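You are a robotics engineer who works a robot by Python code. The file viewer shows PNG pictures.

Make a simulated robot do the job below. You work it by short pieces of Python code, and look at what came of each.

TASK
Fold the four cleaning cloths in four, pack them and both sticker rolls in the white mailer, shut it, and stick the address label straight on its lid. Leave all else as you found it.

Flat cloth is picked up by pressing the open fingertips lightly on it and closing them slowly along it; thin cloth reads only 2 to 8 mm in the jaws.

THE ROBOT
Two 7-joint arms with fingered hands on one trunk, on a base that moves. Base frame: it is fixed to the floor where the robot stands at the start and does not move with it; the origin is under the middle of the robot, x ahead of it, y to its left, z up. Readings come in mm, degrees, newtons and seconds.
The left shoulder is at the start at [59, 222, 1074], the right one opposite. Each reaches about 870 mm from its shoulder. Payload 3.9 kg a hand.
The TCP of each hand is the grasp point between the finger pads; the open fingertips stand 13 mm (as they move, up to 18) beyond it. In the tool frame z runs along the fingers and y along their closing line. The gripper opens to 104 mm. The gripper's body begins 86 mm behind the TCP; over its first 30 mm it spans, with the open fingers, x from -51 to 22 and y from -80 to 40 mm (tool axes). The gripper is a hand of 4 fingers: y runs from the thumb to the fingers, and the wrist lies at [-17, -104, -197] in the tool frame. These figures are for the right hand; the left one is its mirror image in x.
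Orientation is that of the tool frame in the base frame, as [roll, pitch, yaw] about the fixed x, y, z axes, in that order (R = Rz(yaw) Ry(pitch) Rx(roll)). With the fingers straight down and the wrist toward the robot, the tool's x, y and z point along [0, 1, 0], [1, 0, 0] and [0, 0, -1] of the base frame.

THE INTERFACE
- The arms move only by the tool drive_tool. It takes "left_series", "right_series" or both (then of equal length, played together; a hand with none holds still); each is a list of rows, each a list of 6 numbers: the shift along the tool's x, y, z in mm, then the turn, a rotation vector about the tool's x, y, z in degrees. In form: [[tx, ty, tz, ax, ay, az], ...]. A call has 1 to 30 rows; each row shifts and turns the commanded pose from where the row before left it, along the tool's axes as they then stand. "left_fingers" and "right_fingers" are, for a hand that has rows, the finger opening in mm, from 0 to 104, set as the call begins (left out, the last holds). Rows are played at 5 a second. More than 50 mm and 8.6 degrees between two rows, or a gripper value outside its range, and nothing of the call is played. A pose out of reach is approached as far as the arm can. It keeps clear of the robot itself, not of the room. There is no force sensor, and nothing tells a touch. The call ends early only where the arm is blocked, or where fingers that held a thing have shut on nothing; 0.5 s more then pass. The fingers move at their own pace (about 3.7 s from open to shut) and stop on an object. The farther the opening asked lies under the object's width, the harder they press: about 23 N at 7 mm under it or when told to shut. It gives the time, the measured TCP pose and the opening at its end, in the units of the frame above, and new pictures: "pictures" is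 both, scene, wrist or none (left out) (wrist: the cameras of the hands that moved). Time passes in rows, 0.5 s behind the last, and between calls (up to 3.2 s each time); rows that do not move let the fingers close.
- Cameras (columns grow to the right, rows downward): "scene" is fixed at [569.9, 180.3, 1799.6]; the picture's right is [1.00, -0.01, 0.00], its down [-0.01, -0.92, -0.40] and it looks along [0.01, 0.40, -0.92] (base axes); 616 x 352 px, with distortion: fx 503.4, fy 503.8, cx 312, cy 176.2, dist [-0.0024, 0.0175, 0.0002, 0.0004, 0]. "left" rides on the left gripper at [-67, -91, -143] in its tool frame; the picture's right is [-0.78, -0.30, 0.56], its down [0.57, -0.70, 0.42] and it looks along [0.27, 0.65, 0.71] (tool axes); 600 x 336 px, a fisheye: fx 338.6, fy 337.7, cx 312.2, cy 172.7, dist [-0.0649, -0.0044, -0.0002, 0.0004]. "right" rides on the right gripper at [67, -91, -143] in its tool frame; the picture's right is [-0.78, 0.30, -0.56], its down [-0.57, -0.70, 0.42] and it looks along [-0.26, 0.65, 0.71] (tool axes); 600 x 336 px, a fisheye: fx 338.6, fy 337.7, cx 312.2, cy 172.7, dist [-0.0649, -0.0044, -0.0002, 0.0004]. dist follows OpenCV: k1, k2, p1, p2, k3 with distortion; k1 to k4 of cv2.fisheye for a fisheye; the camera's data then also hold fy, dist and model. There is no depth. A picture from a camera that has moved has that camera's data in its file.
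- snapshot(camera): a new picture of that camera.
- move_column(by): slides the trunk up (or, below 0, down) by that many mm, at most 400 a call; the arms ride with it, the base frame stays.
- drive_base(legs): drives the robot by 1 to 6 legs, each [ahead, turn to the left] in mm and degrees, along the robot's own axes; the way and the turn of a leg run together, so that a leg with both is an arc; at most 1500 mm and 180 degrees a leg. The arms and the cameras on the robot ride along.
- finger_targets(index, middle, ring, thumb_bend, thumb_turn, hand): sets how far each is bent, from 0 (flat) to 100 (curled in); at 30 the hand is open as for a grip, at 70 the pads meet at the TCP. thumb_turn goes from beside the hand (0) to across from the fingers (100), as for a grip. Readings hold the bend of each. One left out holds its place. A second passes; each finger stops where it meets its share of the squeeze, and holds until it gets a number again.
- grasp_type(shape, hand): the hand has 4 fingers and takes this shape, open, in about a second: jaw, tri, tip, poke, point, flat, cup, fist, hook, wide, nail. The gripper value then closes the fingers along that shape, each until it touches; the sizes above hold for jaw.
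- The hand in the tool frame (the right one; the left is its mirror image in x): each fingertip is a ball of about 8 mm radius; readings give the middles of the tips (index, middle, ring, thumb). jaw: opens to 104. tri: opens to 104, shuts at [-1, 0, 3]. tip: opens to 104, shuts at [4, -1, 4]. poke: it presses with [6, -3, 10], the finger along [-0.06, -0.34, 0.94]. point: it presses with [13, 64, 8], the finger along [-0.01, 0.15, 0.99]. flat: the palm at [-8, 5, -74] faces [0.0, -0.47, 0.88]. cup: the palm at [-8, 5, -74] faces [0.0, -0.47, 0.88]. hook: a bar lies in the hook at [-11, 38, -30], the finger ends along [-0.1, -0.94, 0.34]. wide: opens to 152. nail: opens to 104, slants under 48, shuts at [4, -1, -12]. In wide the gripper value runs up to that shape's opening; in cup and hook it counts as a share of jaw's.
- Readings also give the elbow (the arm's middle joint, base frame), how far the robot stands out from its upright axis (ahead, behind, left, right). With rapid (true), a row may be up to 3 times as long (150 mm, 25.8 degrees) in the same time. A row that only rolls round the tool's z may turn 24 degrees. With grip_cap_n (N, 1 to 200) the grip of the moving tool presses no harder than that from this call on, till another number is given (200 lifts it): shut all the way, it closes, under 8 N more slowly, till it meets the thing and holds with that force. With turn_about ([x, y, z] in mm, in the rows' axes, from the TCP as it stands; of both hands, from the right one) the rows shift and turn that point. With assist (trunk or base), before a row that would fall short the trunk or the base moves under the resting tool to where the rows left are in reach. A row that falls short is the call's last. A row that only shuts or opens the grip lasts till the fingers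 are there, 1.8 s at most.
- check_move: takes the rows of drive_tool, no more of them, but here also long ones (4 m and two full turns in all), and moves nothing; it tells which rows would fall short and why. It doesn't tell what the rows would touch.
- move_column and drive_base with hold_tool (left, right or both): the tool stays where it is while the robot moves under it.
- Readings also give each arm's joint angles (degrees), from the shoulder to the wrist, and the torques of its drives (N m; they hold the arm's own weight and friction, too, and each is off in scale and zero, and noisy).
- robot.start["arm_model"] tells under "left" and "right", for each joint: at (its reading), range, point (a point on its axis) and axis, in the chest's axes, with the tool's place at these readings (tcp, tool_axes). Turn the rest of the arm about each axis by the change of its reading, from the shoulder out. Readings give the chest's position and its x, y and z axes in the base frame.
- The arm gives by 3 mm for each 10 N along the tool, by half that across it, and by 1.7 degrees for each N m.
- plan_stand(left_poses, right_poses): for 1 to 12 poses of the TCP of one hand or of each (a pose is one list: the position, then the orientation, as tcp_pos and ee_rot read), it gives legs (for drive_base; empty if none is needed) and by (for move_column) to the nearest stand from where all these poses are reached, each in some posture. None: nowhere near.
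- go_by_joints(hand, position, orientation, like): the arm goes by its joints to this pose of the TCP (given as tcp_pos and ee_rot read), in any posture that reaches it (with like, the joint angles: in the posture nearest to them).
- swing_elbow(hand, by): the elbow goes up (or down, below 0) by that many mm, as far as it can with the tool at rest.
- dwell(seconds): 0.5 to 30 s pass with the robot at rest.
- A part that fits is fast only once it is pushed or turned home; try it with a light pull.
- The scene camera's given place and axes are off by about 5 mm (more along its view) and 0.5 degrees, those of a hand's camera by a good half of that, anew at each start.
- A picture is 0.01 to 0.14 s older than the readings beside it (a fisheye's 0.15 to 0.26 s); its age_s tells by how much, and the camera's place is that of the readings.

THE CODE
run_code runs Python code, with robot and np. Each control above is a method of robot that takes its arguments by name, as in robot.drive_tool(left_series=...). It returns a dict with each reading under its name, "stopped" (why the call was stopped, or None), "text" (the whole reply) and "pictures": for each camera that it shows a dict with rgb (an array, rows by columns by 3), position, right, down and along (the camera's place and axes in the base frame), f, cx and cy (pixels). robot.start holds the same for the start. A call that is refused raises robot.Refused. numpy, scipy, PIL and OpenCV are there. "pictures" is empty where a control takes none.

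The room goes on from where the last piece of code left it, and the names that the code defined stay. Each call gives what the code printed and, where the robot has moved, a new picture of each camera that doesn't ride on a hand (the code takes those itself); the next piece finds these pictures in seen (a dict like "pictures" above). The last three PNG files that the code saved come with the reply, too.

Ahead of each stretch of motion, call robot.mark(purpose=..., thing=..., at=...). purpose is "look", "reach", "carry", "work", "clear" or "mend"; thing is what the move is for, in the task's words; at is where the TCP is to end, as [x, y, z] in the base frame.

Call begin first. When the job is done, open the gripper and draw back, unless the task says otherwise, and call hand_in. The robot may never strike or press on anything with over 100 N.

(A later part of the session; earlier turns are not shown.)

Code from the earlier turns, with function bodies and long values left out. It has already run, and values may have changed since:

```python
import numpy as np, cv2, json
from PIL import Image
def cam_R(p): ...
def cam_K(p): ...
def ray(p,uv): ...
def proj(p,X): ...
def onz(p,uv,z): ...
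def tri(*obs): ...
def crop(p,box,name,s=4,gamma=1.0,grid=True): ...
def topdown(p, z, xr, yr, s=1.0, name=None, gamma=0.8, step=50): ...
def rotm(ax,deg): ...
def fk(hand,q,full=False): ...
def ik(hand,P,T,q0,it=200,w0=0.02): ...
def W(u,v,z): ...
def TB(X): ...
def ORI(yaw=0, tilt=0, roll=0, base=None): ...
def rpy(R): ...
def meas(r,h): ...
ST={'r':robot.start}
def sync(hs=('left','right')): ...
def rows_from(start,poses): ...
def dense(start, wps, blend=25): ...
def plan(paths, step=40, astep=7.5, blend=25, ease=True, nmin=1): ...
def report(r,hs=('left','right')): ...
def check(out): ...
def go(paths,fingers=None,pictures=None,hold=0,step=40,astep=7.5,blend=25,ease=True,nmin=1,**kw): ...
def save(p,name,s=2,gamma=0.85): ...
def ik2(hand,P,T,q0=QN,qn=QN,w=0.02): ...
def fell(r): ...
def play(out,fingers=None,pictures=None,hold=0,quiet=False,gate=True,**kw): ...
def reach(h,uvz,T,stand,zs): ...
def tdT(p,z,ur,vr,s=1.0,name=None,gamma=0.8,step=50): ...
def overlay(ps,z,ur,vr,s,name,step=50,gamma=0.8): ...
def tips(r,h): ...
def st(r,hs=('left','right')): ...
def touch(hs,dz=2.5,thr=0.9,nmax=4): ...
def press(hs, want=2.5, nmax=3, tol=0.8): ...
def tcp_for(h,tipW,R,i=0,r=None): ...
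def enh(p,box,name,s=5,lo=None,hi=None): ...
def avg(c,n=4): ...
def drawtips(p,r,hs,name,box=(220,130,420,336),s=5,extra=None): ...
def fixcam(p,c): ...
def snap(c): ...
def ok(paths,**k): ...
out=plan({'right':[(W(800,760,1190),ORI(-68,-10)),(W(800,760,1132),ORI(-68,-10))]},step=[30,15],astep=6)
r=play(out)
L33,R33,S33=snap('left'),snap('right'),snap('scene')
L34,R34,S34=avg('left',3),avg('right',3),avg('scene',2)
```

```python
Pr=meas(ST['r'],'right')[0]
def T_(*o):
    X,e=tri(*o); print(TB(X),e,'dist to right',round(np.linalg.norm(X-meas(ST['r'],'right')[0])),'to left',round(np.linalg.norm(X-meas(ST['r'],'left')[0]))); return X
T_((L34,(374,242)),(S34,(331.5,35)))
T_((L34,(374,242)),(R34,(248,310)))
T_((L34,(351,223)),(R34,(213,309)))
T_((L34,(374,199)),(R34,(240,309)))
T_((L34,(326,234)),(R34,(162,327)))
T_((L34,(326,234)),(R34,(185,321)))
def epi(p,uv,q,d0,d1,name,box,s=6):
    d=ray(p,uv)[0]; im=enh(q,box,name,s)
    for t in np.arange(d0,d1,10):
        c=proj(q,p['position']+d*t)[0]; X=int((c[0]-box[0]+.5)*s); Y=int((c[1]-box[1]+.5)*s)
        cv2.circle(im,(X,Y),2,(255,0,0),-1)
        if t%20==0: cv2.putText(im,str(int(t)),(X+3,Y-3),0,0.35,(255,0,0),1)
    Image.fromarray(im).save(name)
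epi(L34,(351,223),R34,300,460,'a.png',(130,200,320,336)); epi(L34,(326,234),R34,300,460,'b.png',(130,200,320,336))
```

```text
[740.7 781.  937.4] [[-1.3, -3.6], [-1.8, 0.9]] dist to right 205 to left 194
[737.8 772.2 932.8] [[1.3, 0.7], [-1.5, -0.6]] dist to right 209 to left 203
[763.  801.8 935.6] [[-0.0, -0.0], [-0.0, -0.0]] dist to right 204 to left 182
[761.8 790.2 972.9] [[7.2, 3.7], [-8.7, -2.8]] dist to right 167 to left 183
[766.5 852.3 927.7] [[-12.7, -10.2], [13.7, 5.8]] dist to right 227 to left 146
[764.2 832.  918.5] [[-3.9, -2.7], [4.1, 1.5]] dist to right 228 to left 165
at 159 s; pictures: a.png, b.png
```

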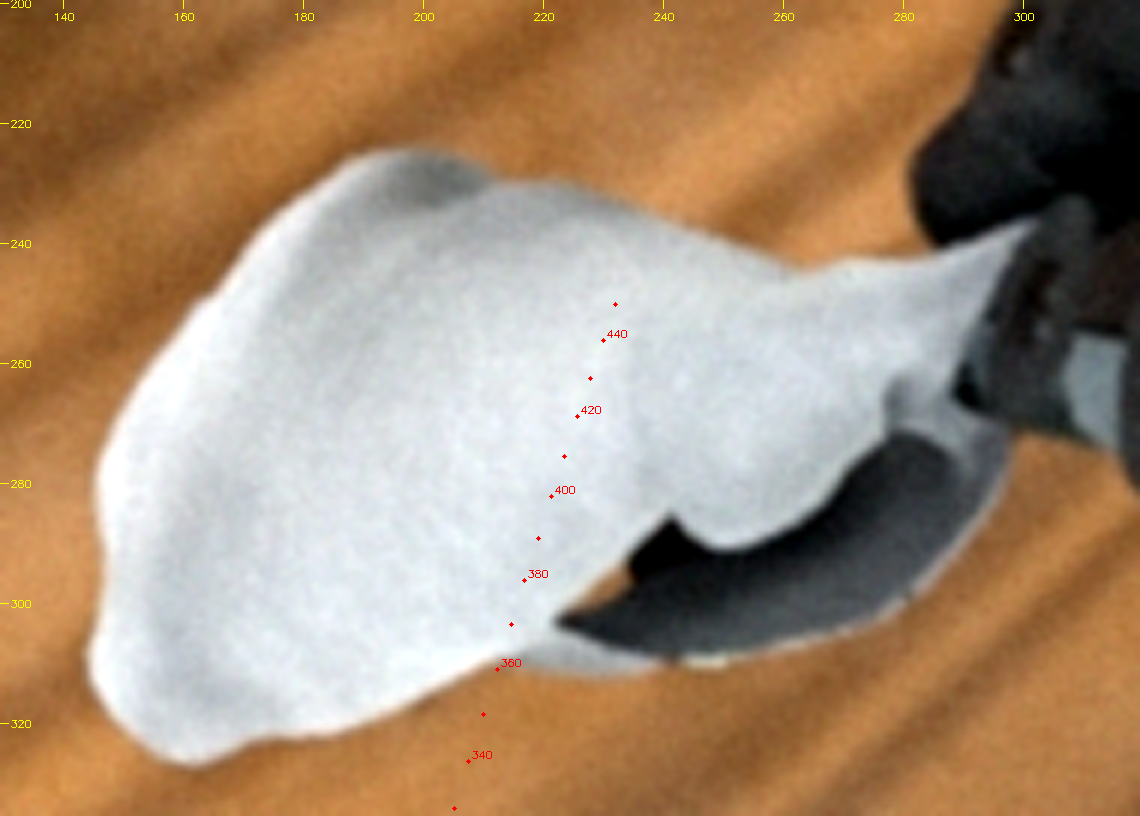

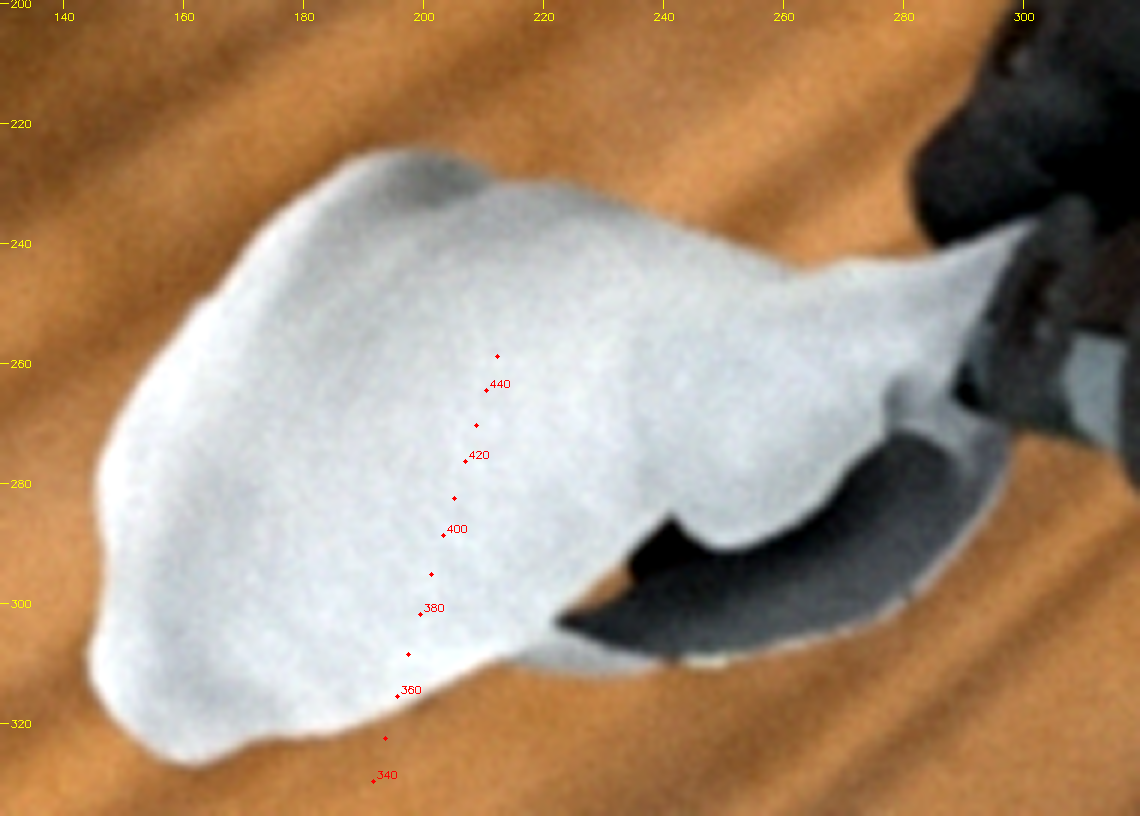

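```python
robot.mark(purpose="mend",thing="grey cleaning cloth",at=W(750,785,946).tolist())
Rl=ORI(0,0,-80)
r=go({'left':[(W(712,860,958),Rl),(W(716,818,946),Rl)]},fingers={'left':44},step=[30,15])
L35,R35=avg('left',2),avg('right',2)
drawtips(L35,r,['left'],'a.png',box=(200,60,480,336),s=4); save(R35,'b.png'); print(tips(r,'left'))
print(proj(L35,[W(763,802,936),W(738,774,933)]))
```

```text
left uvz [716.1 817.7 947.6] err [ 0.1 -0.3  1.6] aerr [-0.  -0.1 -0.1] gap 43.1 q [  5.   5. -51.  63.  -1.  20.  92.]
t 161.2
[[745.2 811.9 955.9]
 [745.  815.7 936.9]
 [746.8 822.7 916.4]
 [685.3 814.3 947.2]]
[[296.6 194.3]
 [333.  235. ]]
at 161 s; pictures: scene, a.png, b.png
```

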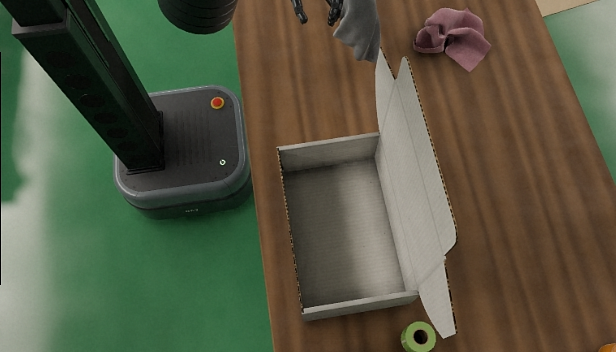

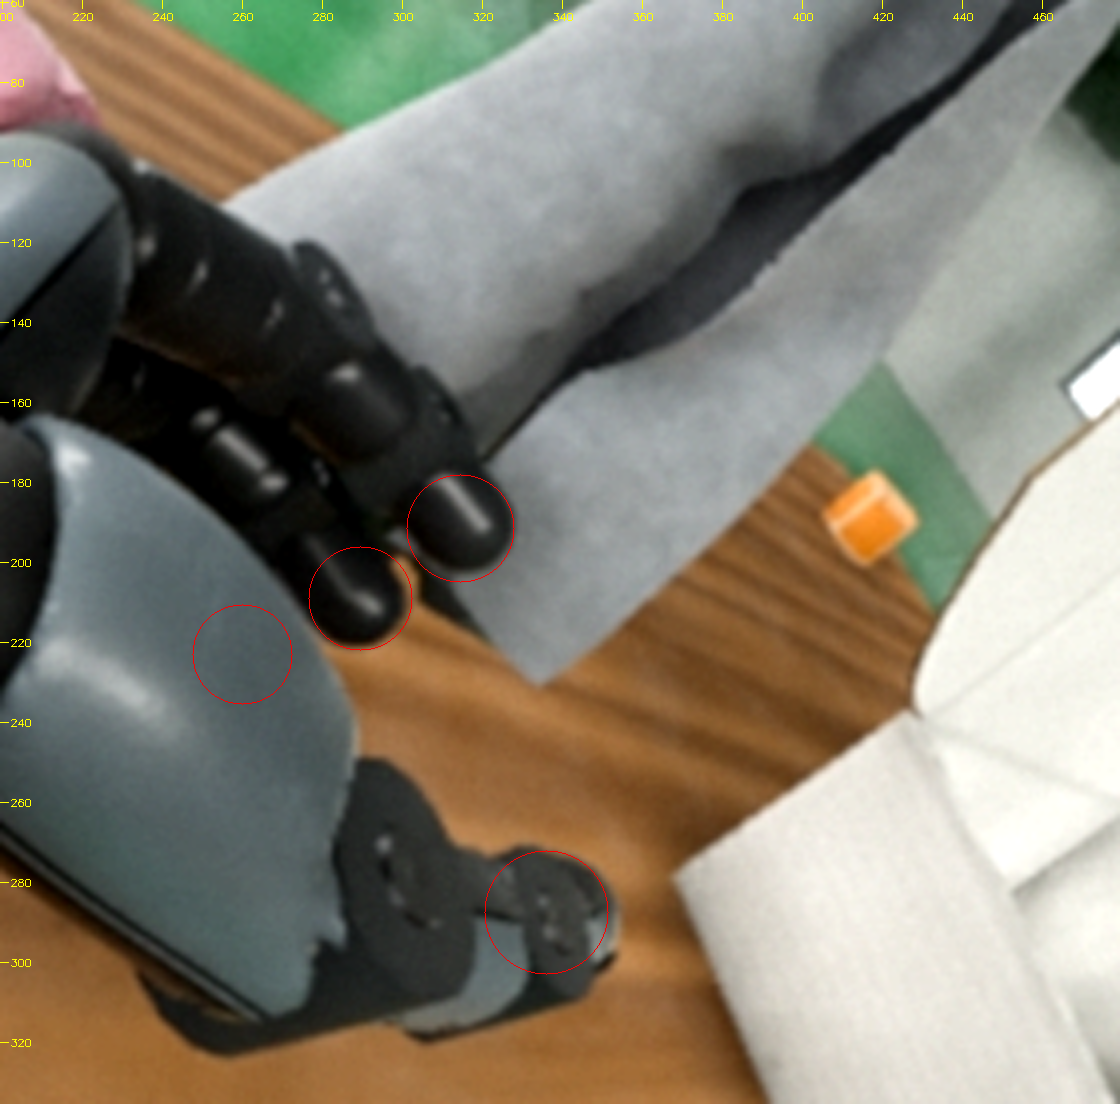

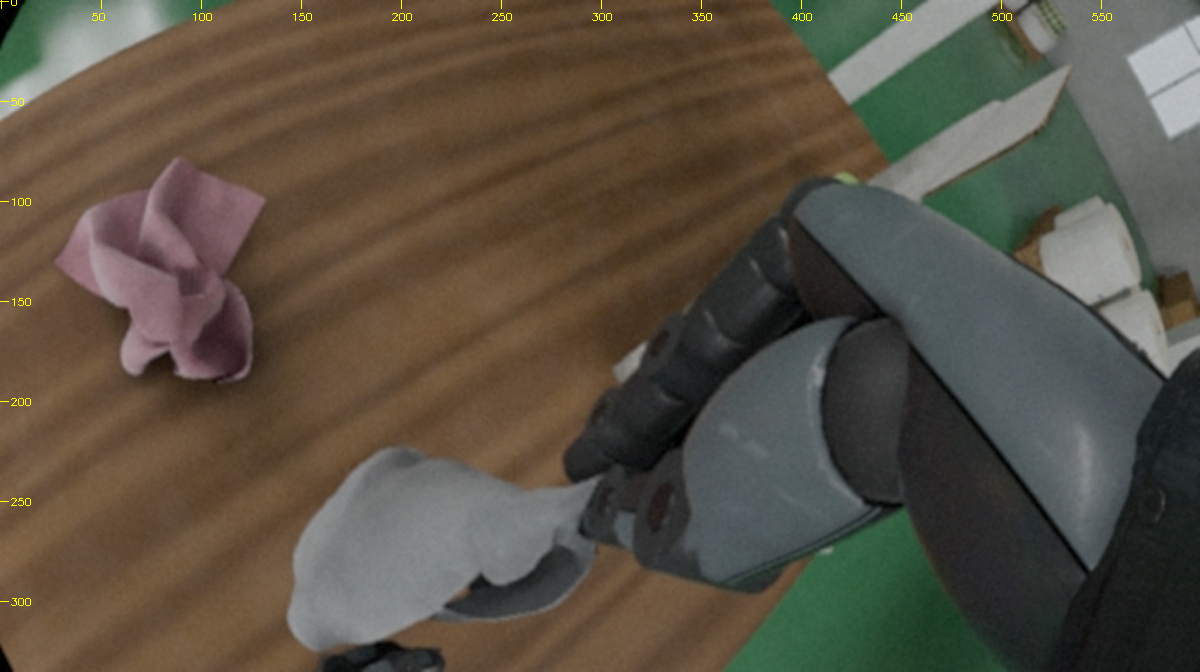

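```python
r=go({'left':[(W(735,821,945),Rl),(W(748,817,945),Rl),(W(748,800,945),Rl)]},step=10,blend=8,quiet=True)
La=avg('left',2); drawtips(La,r,['left'],'a.png',box=(200,60,480,336),s=4); Ra=snap('right'); enh(Ra,(130,200,320,336),'b.png',5)
```

```text
at 164 s; pictures: scene, a.png, b.png
```

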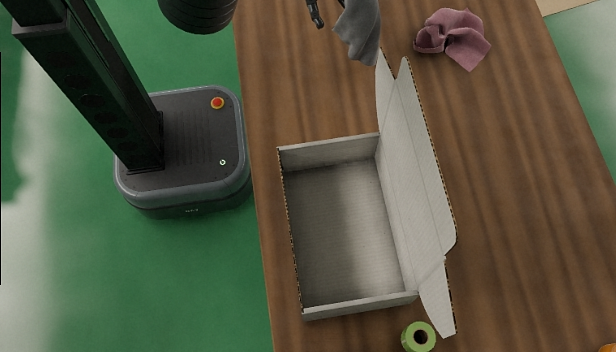

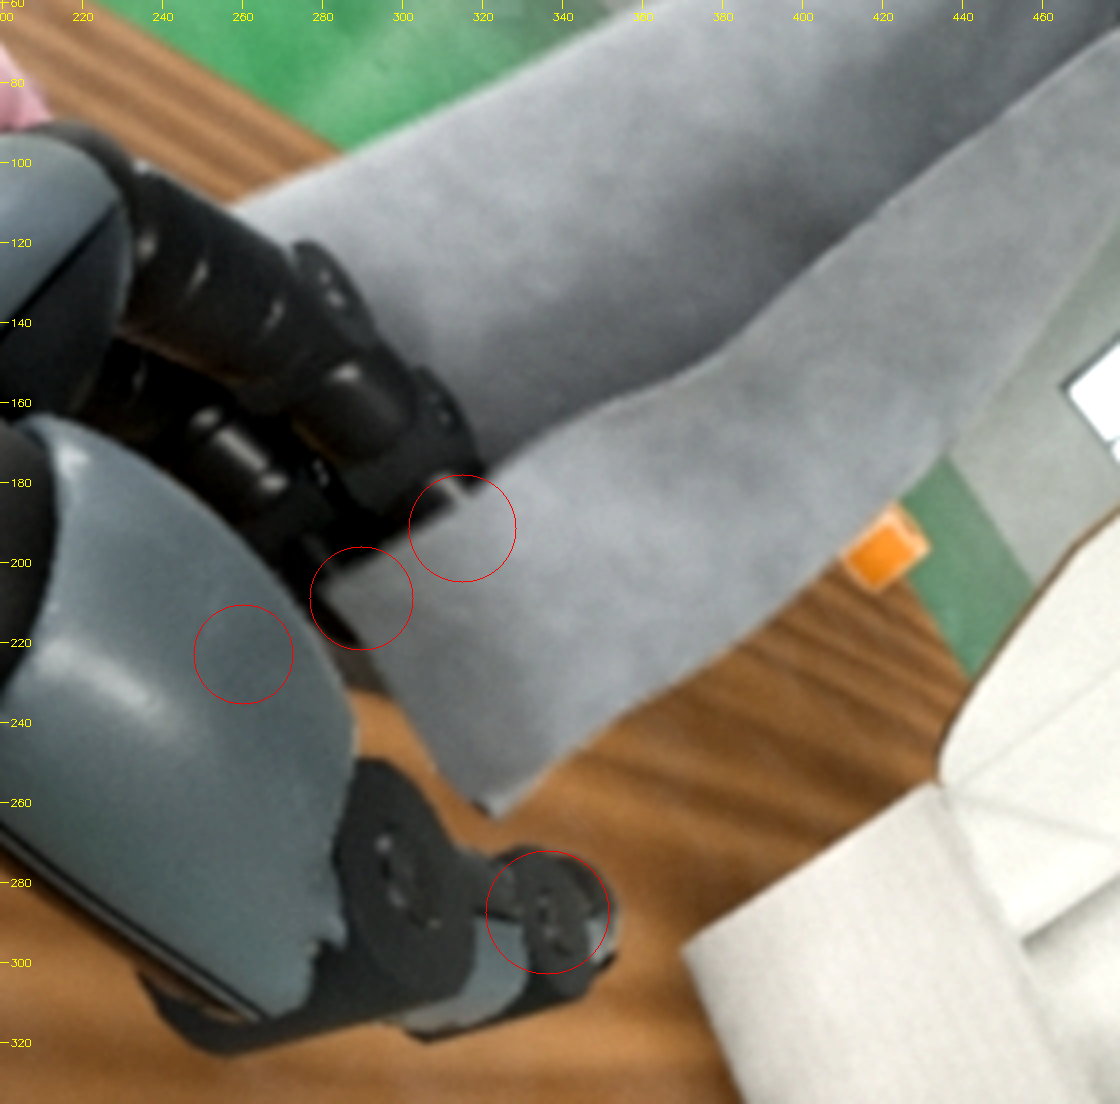

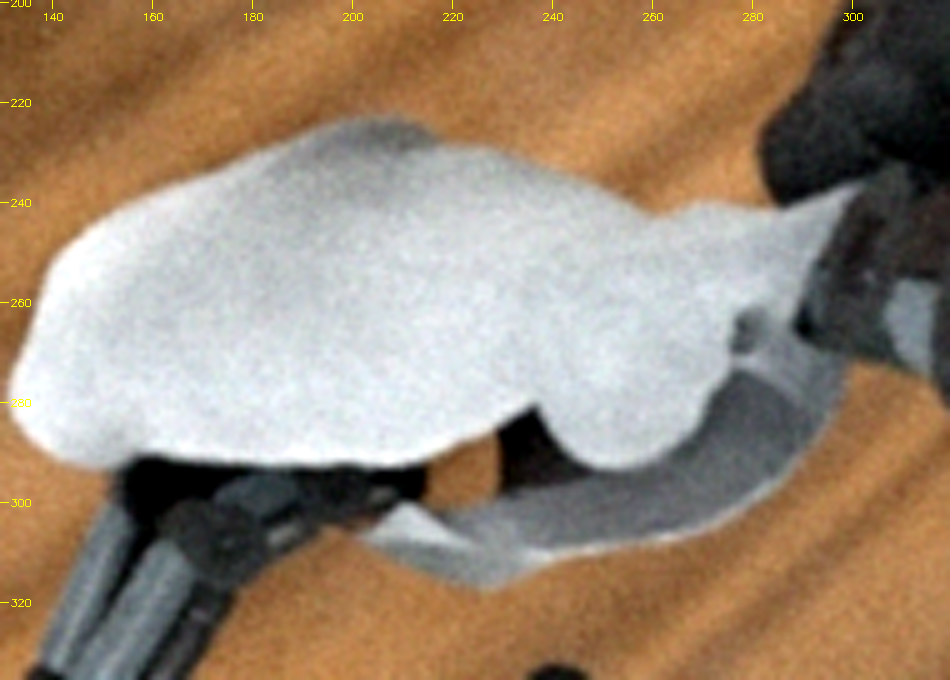

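```python
r=go({'left':[(W(749,789,947),Rl)]},step=8,quiet=True)
r=play({'left':[]},fingers={'left':0},hold=8); print(r['left_fingertips'])
La=avg('left',2); drawtips(La,r,['left'],'a.png',box=(200,60,480,336),s=4); Ra=snap('right'); enh(Ra,(130,200,320,336),'b.png',5)
```

```text
left uvz [749.1 789.4 948.4] err [0.1 0.4 1.4] aerr [-0.  -0.1 -0.1] gap 0.0 q [ 12.  -1. -49.  52.  -2.  22.  94.]
t 168.6
[[-7.2, 0.9, 3.7], [11.7, 5.7, 5.7], [29.3, -0.3, 0.1], [4.2, -4.2, 2.6]]
at 169 s; pictures: scene, a.png, b.png
```

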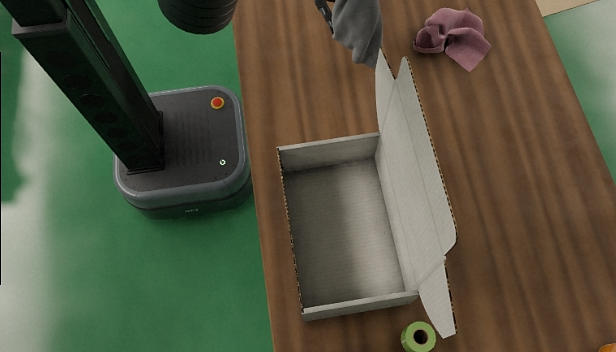

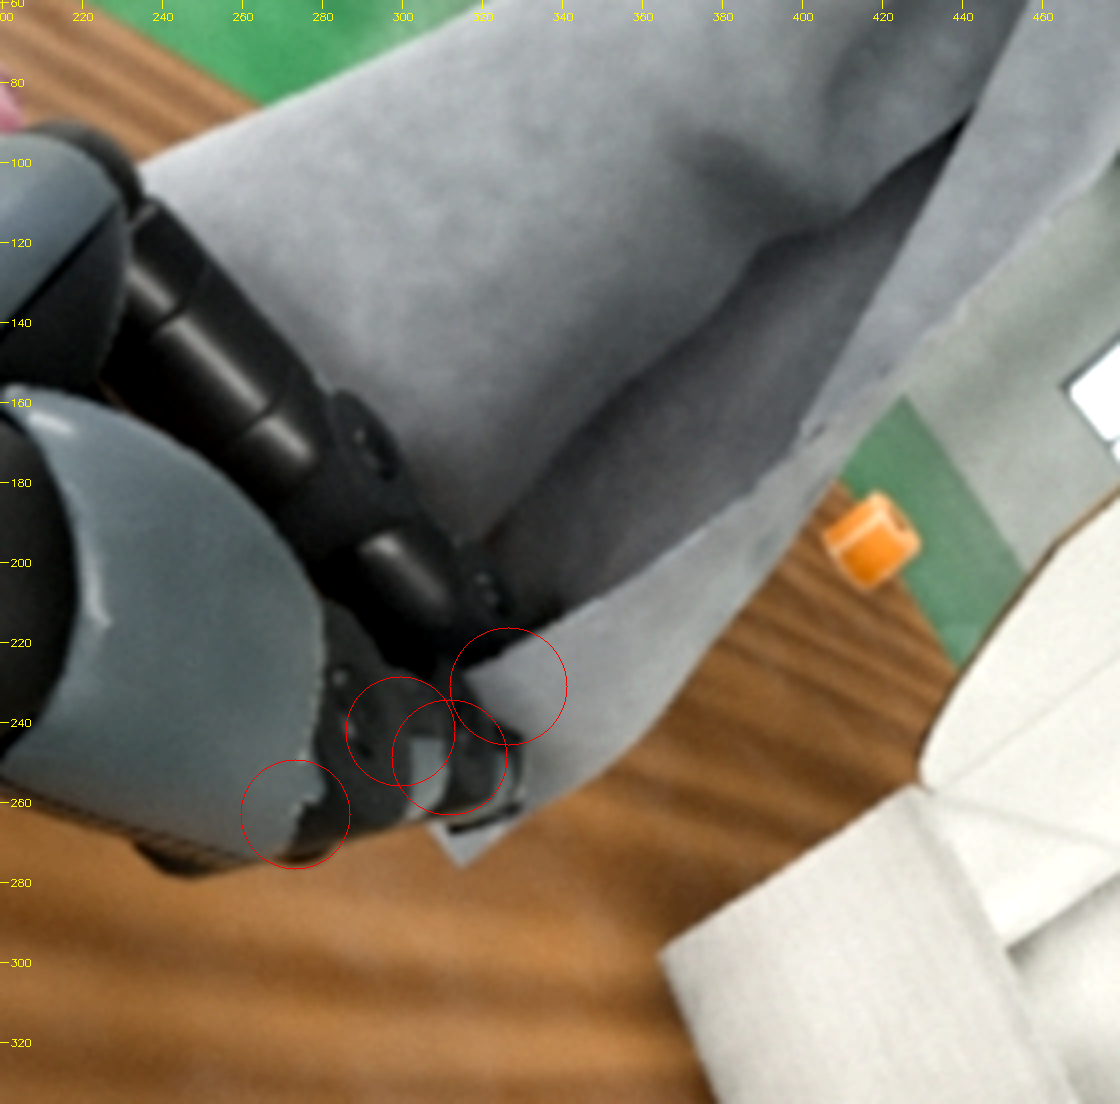

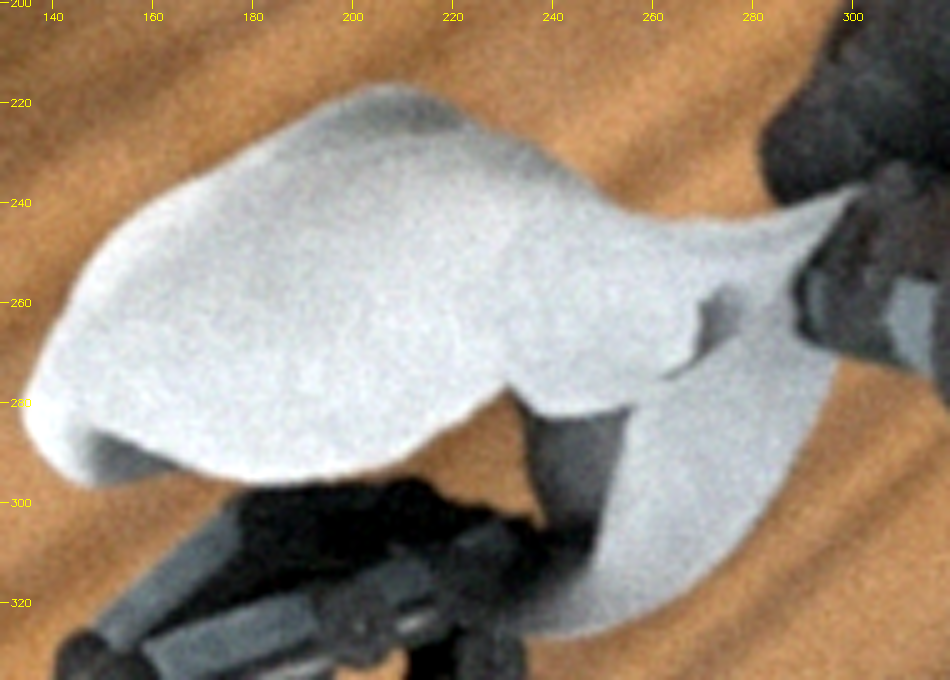

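```python
robot.mark(purpose="mend",thing="grey cleaning cloth",at=W(830,918,1100).tolist())
pl={'left':[(W(745,850,985),ORI(-5,0,-65)),(W(780,900,1045),ORI(-15,0,-35)),(W(825,918,1100),ORI(-20,10,-10))],
    'right':[(W(805,755,1135),ORI(-68,-8)),(W(815,745,1125),ORI(-66,-5)),(W(825,735,1105),ORI(-65,0))]}
out=plan(pl,step=22,astep=7,blend=40)
print([round(np.linalg.norm(a[0]-b[0])) for a,b in zip(out['left'],out['right'])]); print(check(out).split('\n')[0])
```

```text
[191, 187, 185, 182, 180, 177, 175, 174, 174, 175, 176, 180, 183]
every row is in reach
at 169 s; pictures: scene
```

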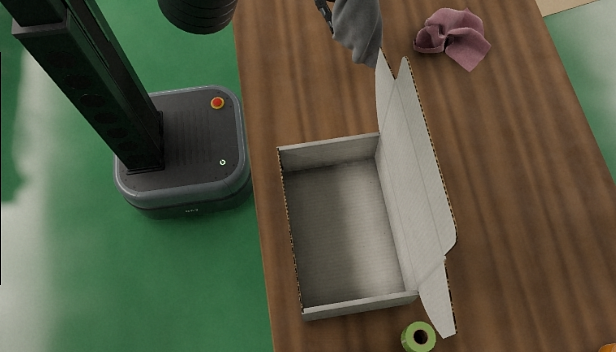

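```python
r=play(out)
L36,R36,S36=snap('left'),snap('right'),snap('scene')
save(L36,'a.png'); save(R36,'b.png'); crop(S36,(260,0,460,120),'c.png',5)
```

```text
left uvz [ 824.7  918.2 1100.9] err [-0.3  0.2  0.9] aerr [-0.3  0.   0.1] gap 0.0 q [ 70.  46. -96. 107.  16. -43.  99.]
right uvz [ 826.3  735.5 1104.8] err [ 1.3  0.5 -0.2] aerr [-0.  -0.1 -0.1] gap 0.0 q [  52.   54.  -69.  108.   39. -103.  127.]
t 172.3
at 172 s; pictures: scene, a.png, b.png, c.png
```

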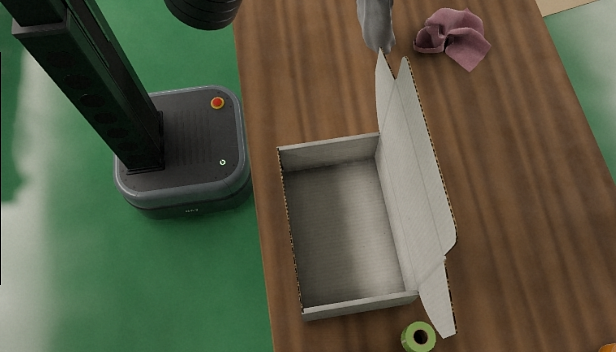

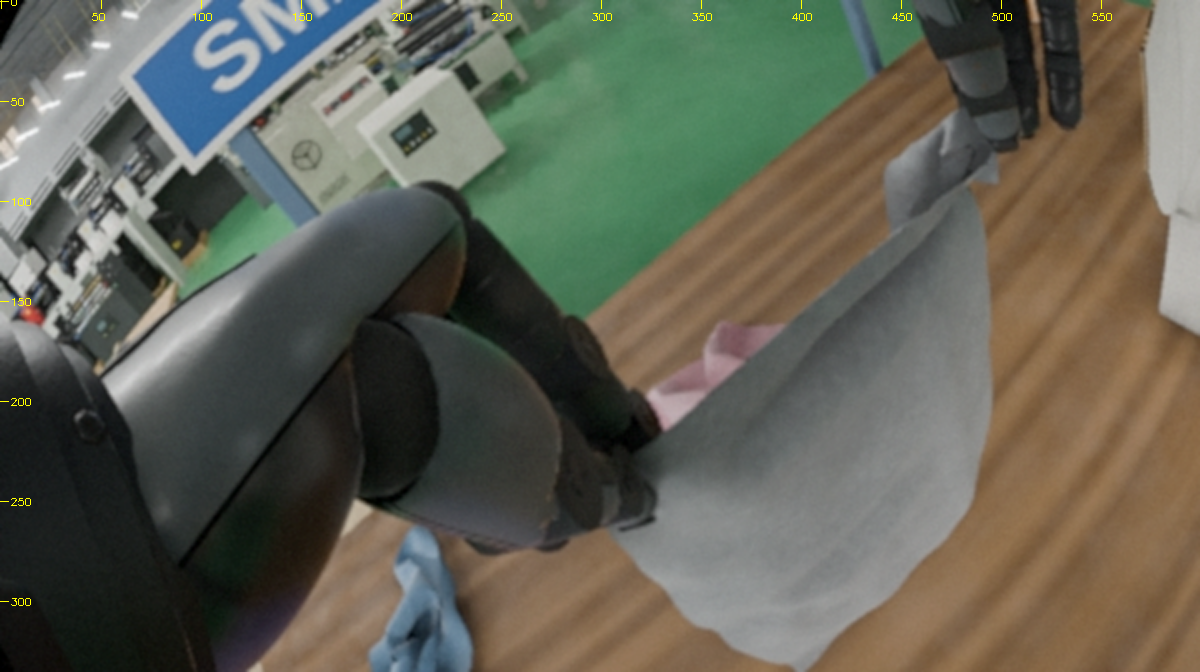

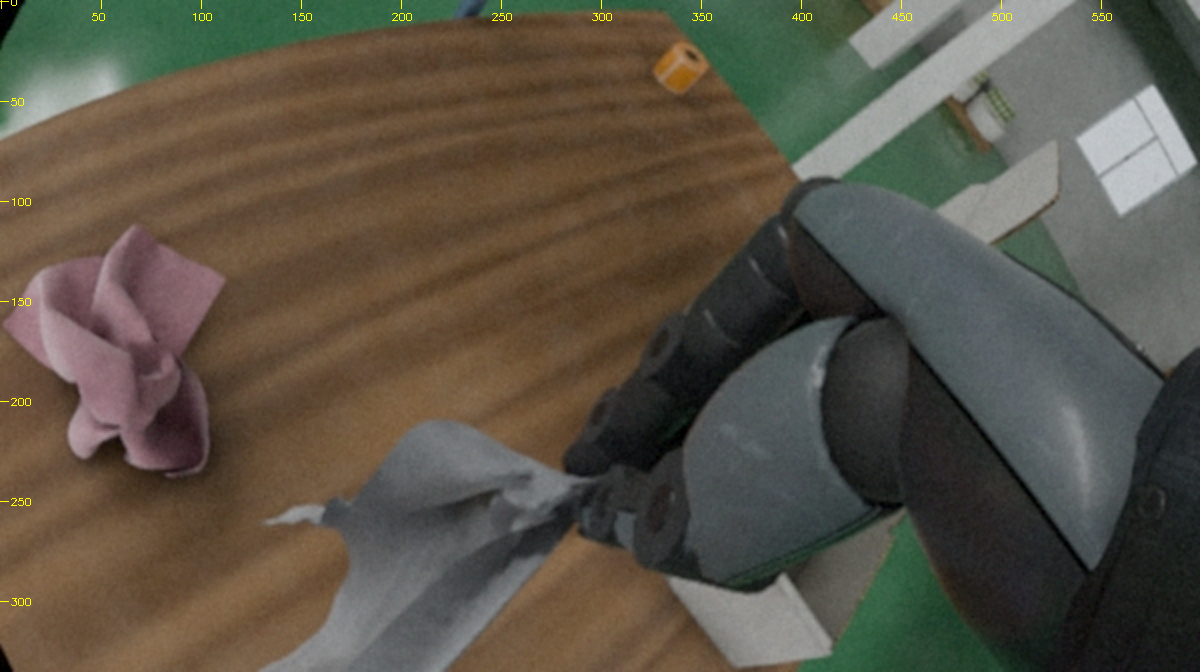

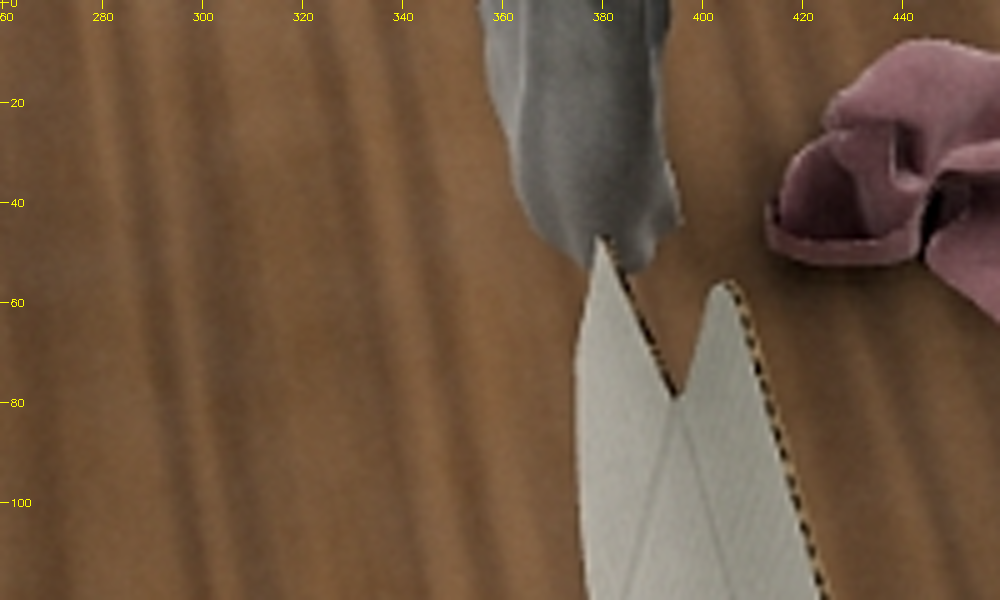

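```python
robot.mark(purpose="mend",thing="grey cleaning cloth",at=W(700,720,1000).tolist())
r=go({'left':[(W(815,905,1185),ORI(-10,10,15))],'right':[(W(820,745,1130),ORI(-60,0))]},step=25,quiet=True)
r=play({'right':[]},fingers={'right':44},hold=3,quiet=True)
pl={'left':[(W(812,905,1180),ORI(-5,10,22)),(W(810,900,1165),ORI(0,10,25)),(W(810,900,1152),ORI(0,10,25))],
    'right':[(W(790,700,1130),ORI(-40,5,10)),(W(730,700,1080),ORI(-10,5,40)),(W(715,730,1020),ORI(0,0,70))]}
out=plan(pl,step=35,astep=8,blend=40); print(check(out).split('\n')[0])
```

```text
left hand would fall short: row 3, 4, 5 (row 3: the arm would meet the other arm; short by 19.0 mm and 6.0 degrees; the last pose is in reach with the trunk moved by -50.0 mm; with assist the robot looks for a place from which the rows are in reach)
left fingertips at the last pose, as now bent (base frame): [[675.0, 1010.0, 1181.0], [680.0, 1028.0, 1186.0], [671.0, 1044.0, 1194.0], [670.0, 1021.0, 1184.0]]
right fingertips at the last pose, as now bent (base frame): [[709.0, 861.0, 1126.0], [693.0, 852.0, 1127.0], [680.0, 839.0, 1130.0], [695.0, 862.0, 1127.0]]
Traceback (most recent call last):
  File "code69", line 3, in <module>
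    r=go({'left':[(W(815,905,1185),ORI(-10,10,15))],'right':[(W(820,745,1130),ORI(-60,0))]},step=25,quiet=True)
  File "code5", line 81, in go
    return play(plan(paths,step,astep,blend,ease,nmin),fingers,pictures,hold,**kw)
  File "code8", line 18, in play
    print(tx); raise RuntimeError('not played: falls short')
               ^^^^^^^^^^^^^^^^^^^^^^^^^^^^^^^^^^^^^^^^^^^^^
RuntimeError: not played: falls short
at 173 s; pictures: scene
```

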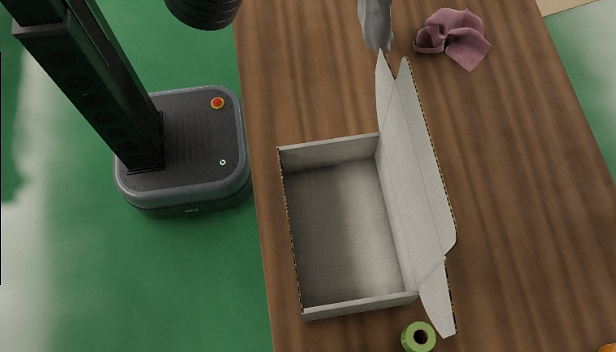

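```python
r=go({'left':[(W(822,915,1180),ORI(-20,10,-10))],'right':[(W(820,752,1140),ORI(-60,0))]},step=25,quiet=True)
r=play({'right':[]},fingers={'right':44},hold=2,quiet=True)
pl={'left':[(W(818,910,1180),ORI(-15,10,-5)),(W(812,903,1172),ORI(-5,10,12)),(W(810,900,1152),ORI(0,10,25))],
    'right':[(W(780,715,1135),ORI(-35,5,8)),(W(725,705,1085),ORI(-10,5,40)),(W(715,730,1020),ORI(0,0,70))]}
r=go(pl,step=35,astep=8,blend=40)
L37,R37,S37=snap('left'),snap('right'),snap('scene')
save(L37,'a.png'); save(R37,'b.png'); crop(S37,(260,0,460,120),'c.png',5)
```

```text
left uvz [ 810.4  900.2 1153.2] err [0.4 0.2 1.2] aerr [0.1 0.1 0.1] gap 0.0 q [  90.   18. -100.   96.   44.  -96.   99.]
right uvz [ 715.9  728.6 1019.5] err [ 0.9 -1.4 -0.5] aerr [-0.1  0.1 -0. ] gap 43.2 q [ -9.  48. -25.  80. -30.  44. 135.]
t 181.1
at 181 s; pictures: scene, a.png, b.png, c.png
```

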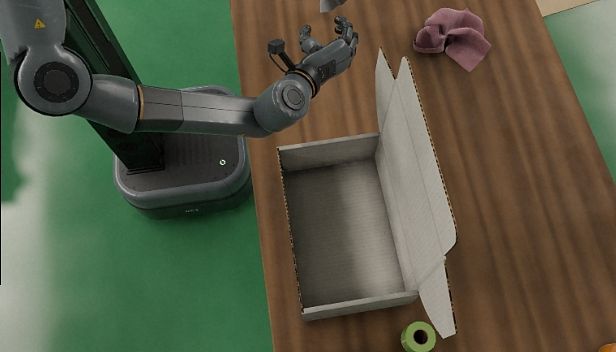

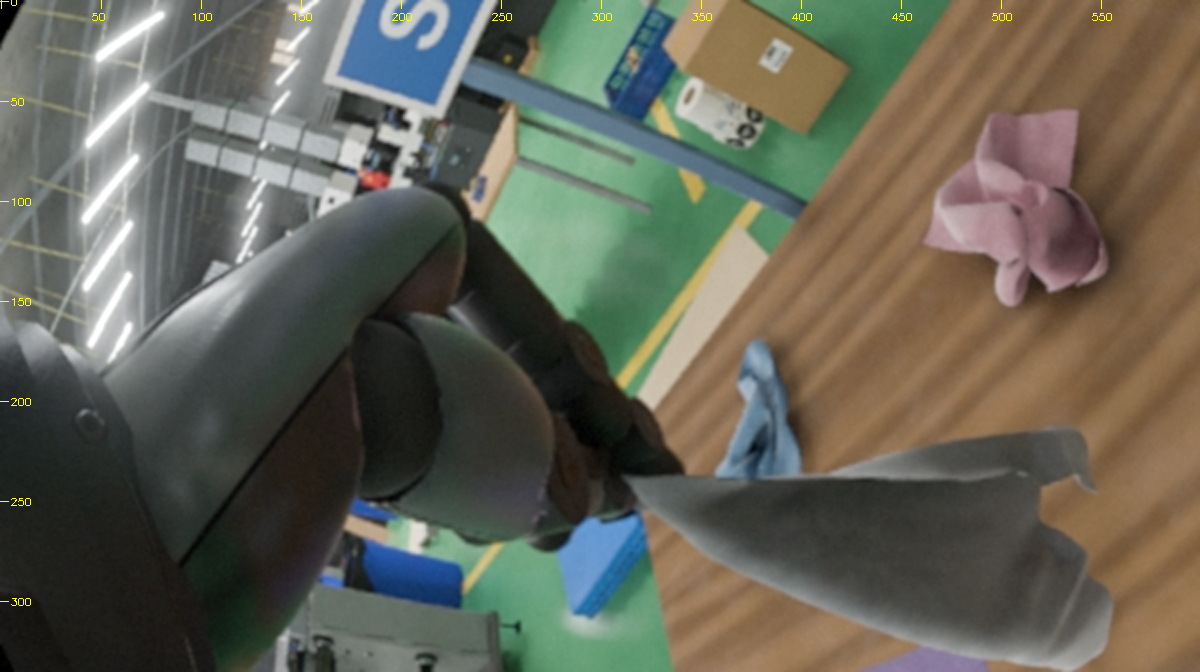

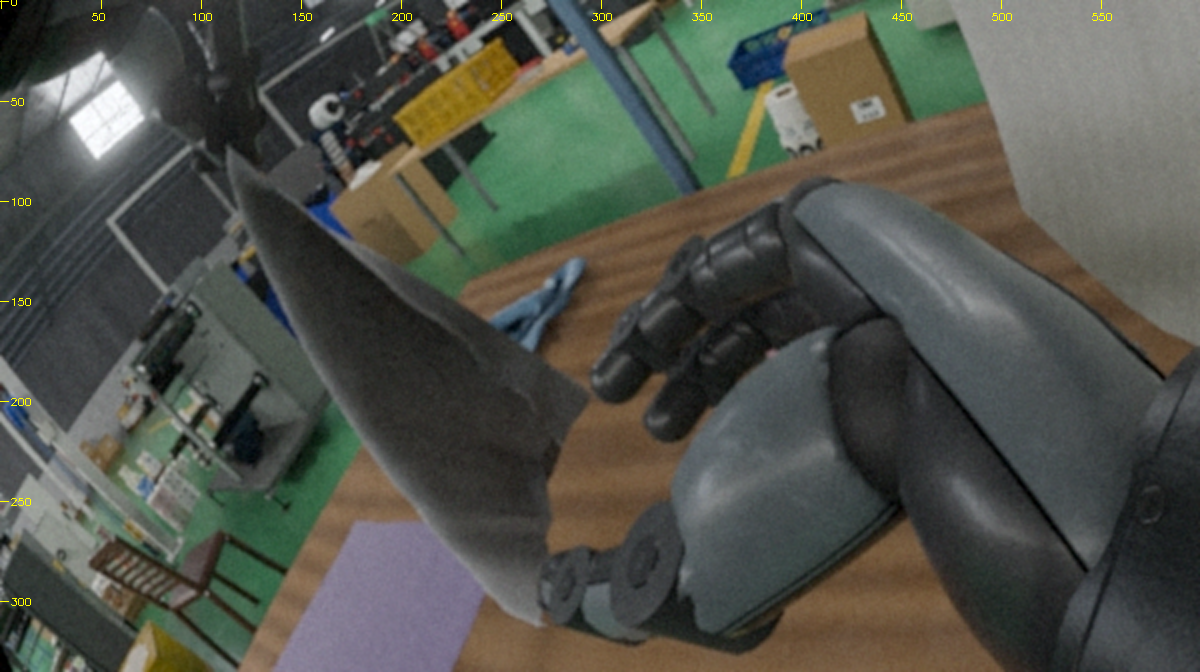

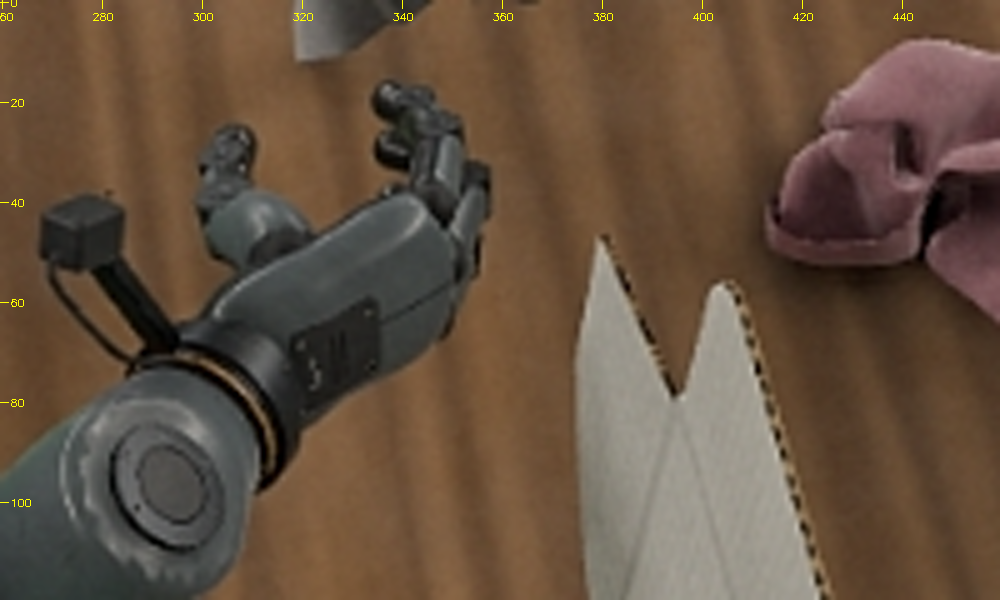

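```python
L38,R38=avg('left',3),avg('right',4)
enh(L38,(400,190,580,336),'a.png',6); enh(R38,(140,120,320,330),'b.png',5,lo=25,hi=130)
```

```text
at 185 s; pictures: a.png, b.png
```

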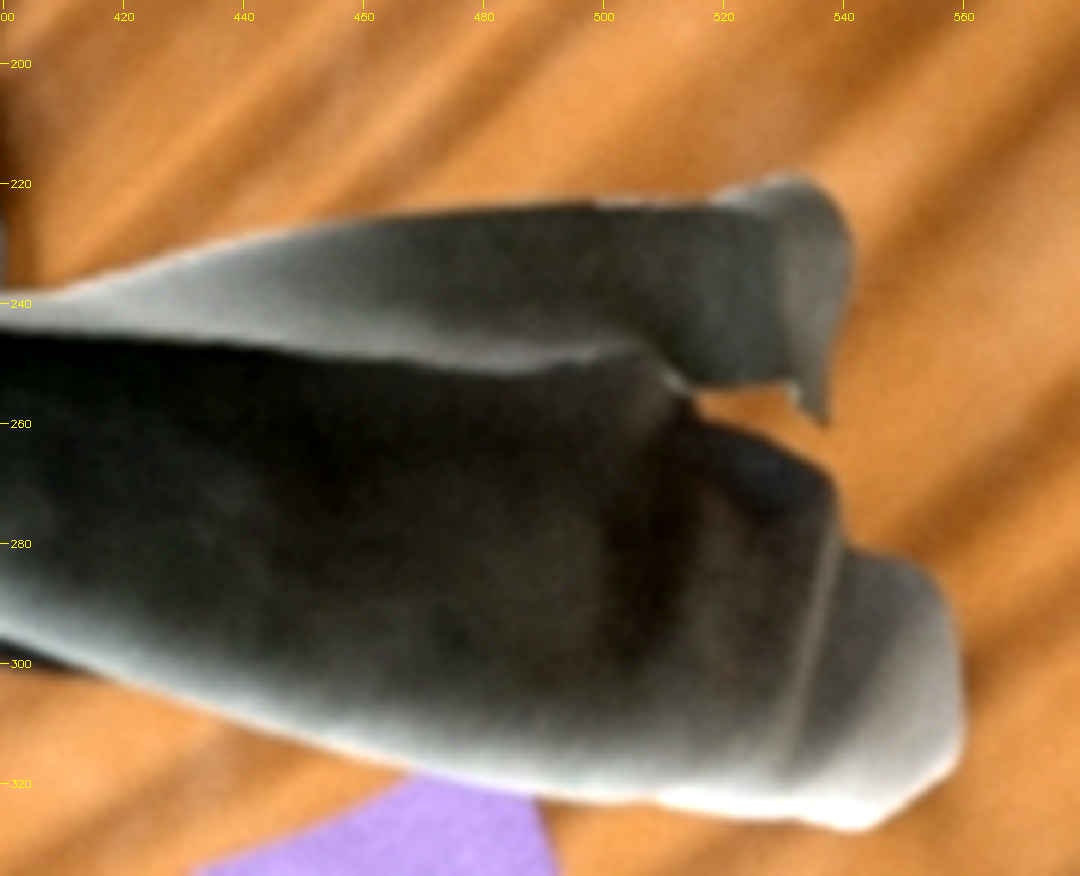

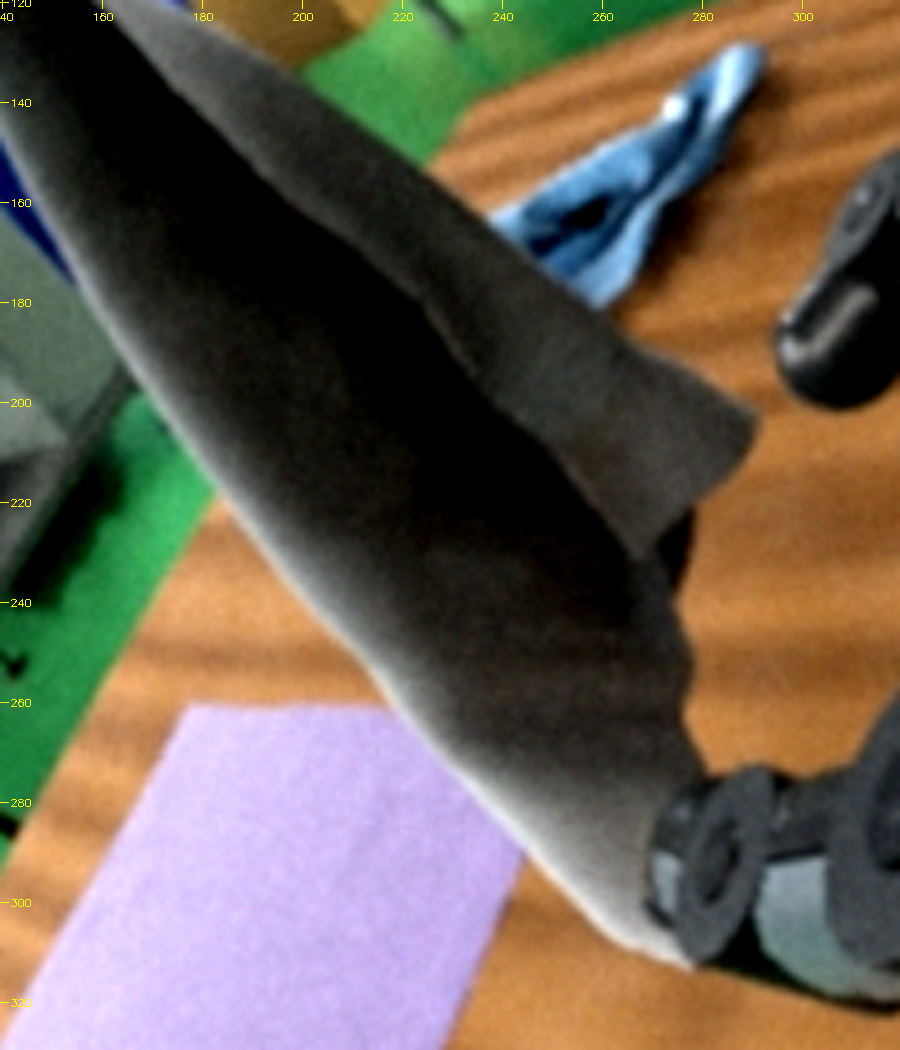

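```python
T_((L38,(537,260)),(R38,(267,230)))
T_((L38,(534,220)),(R38,(290,203)))
T_((L38,(505,247)),(R38,(236,198)))
T_((L38,(558,315)),(R38,(278,313)))
T_((L38,(543,327)),(R38,(262,308)))
L39,R39=snap('left'),snap('right')
enh(L39,(400,190,580,336),'a.png',6); enh(R39,(140,120,320,330),'b.png',5,lo=25,hi=130); print(robot.snapshot(camera='left')['clock'])
```

```text
[793.4 869.8 941.5] [[-0.0, -0.1], [-0.1, 0.0]] dist to right 179 to left 215
[827.5 852.4 941.8] [[-0.0, -0.1], [-0.1, 0.1]] dist to right 184 to left 217
[804.1 876.9 988.4] [[0.5, 4.9], [2.2, -3.4]] dist to right 175 to left 167
[740.8 906.1 845.1] [[0.0, 2.7], [1.6, -2.0]] dist to right 250 to left 316
[739.7 925.5 855.5] [[-0.0, 1.5], [0.9, -1.1]] dist to right 257 to left 307
Traceback (most recent call last):
  File "code72", line 8, in <module>
    enh(L39,(400,190,580,336),'a.png',6); enh(R39,(140,120,320,330),'b.png',5,lo=25,hi=130); print(robot.snapshot(camera='left')['clock'])
                                                                                                   ~~~~~~~~~~~~~~~~~~~~~~~~~~~~~^^^^^^^^^
KeyError: 'clock'
at 185 s; pictures: a.png, b.png
```

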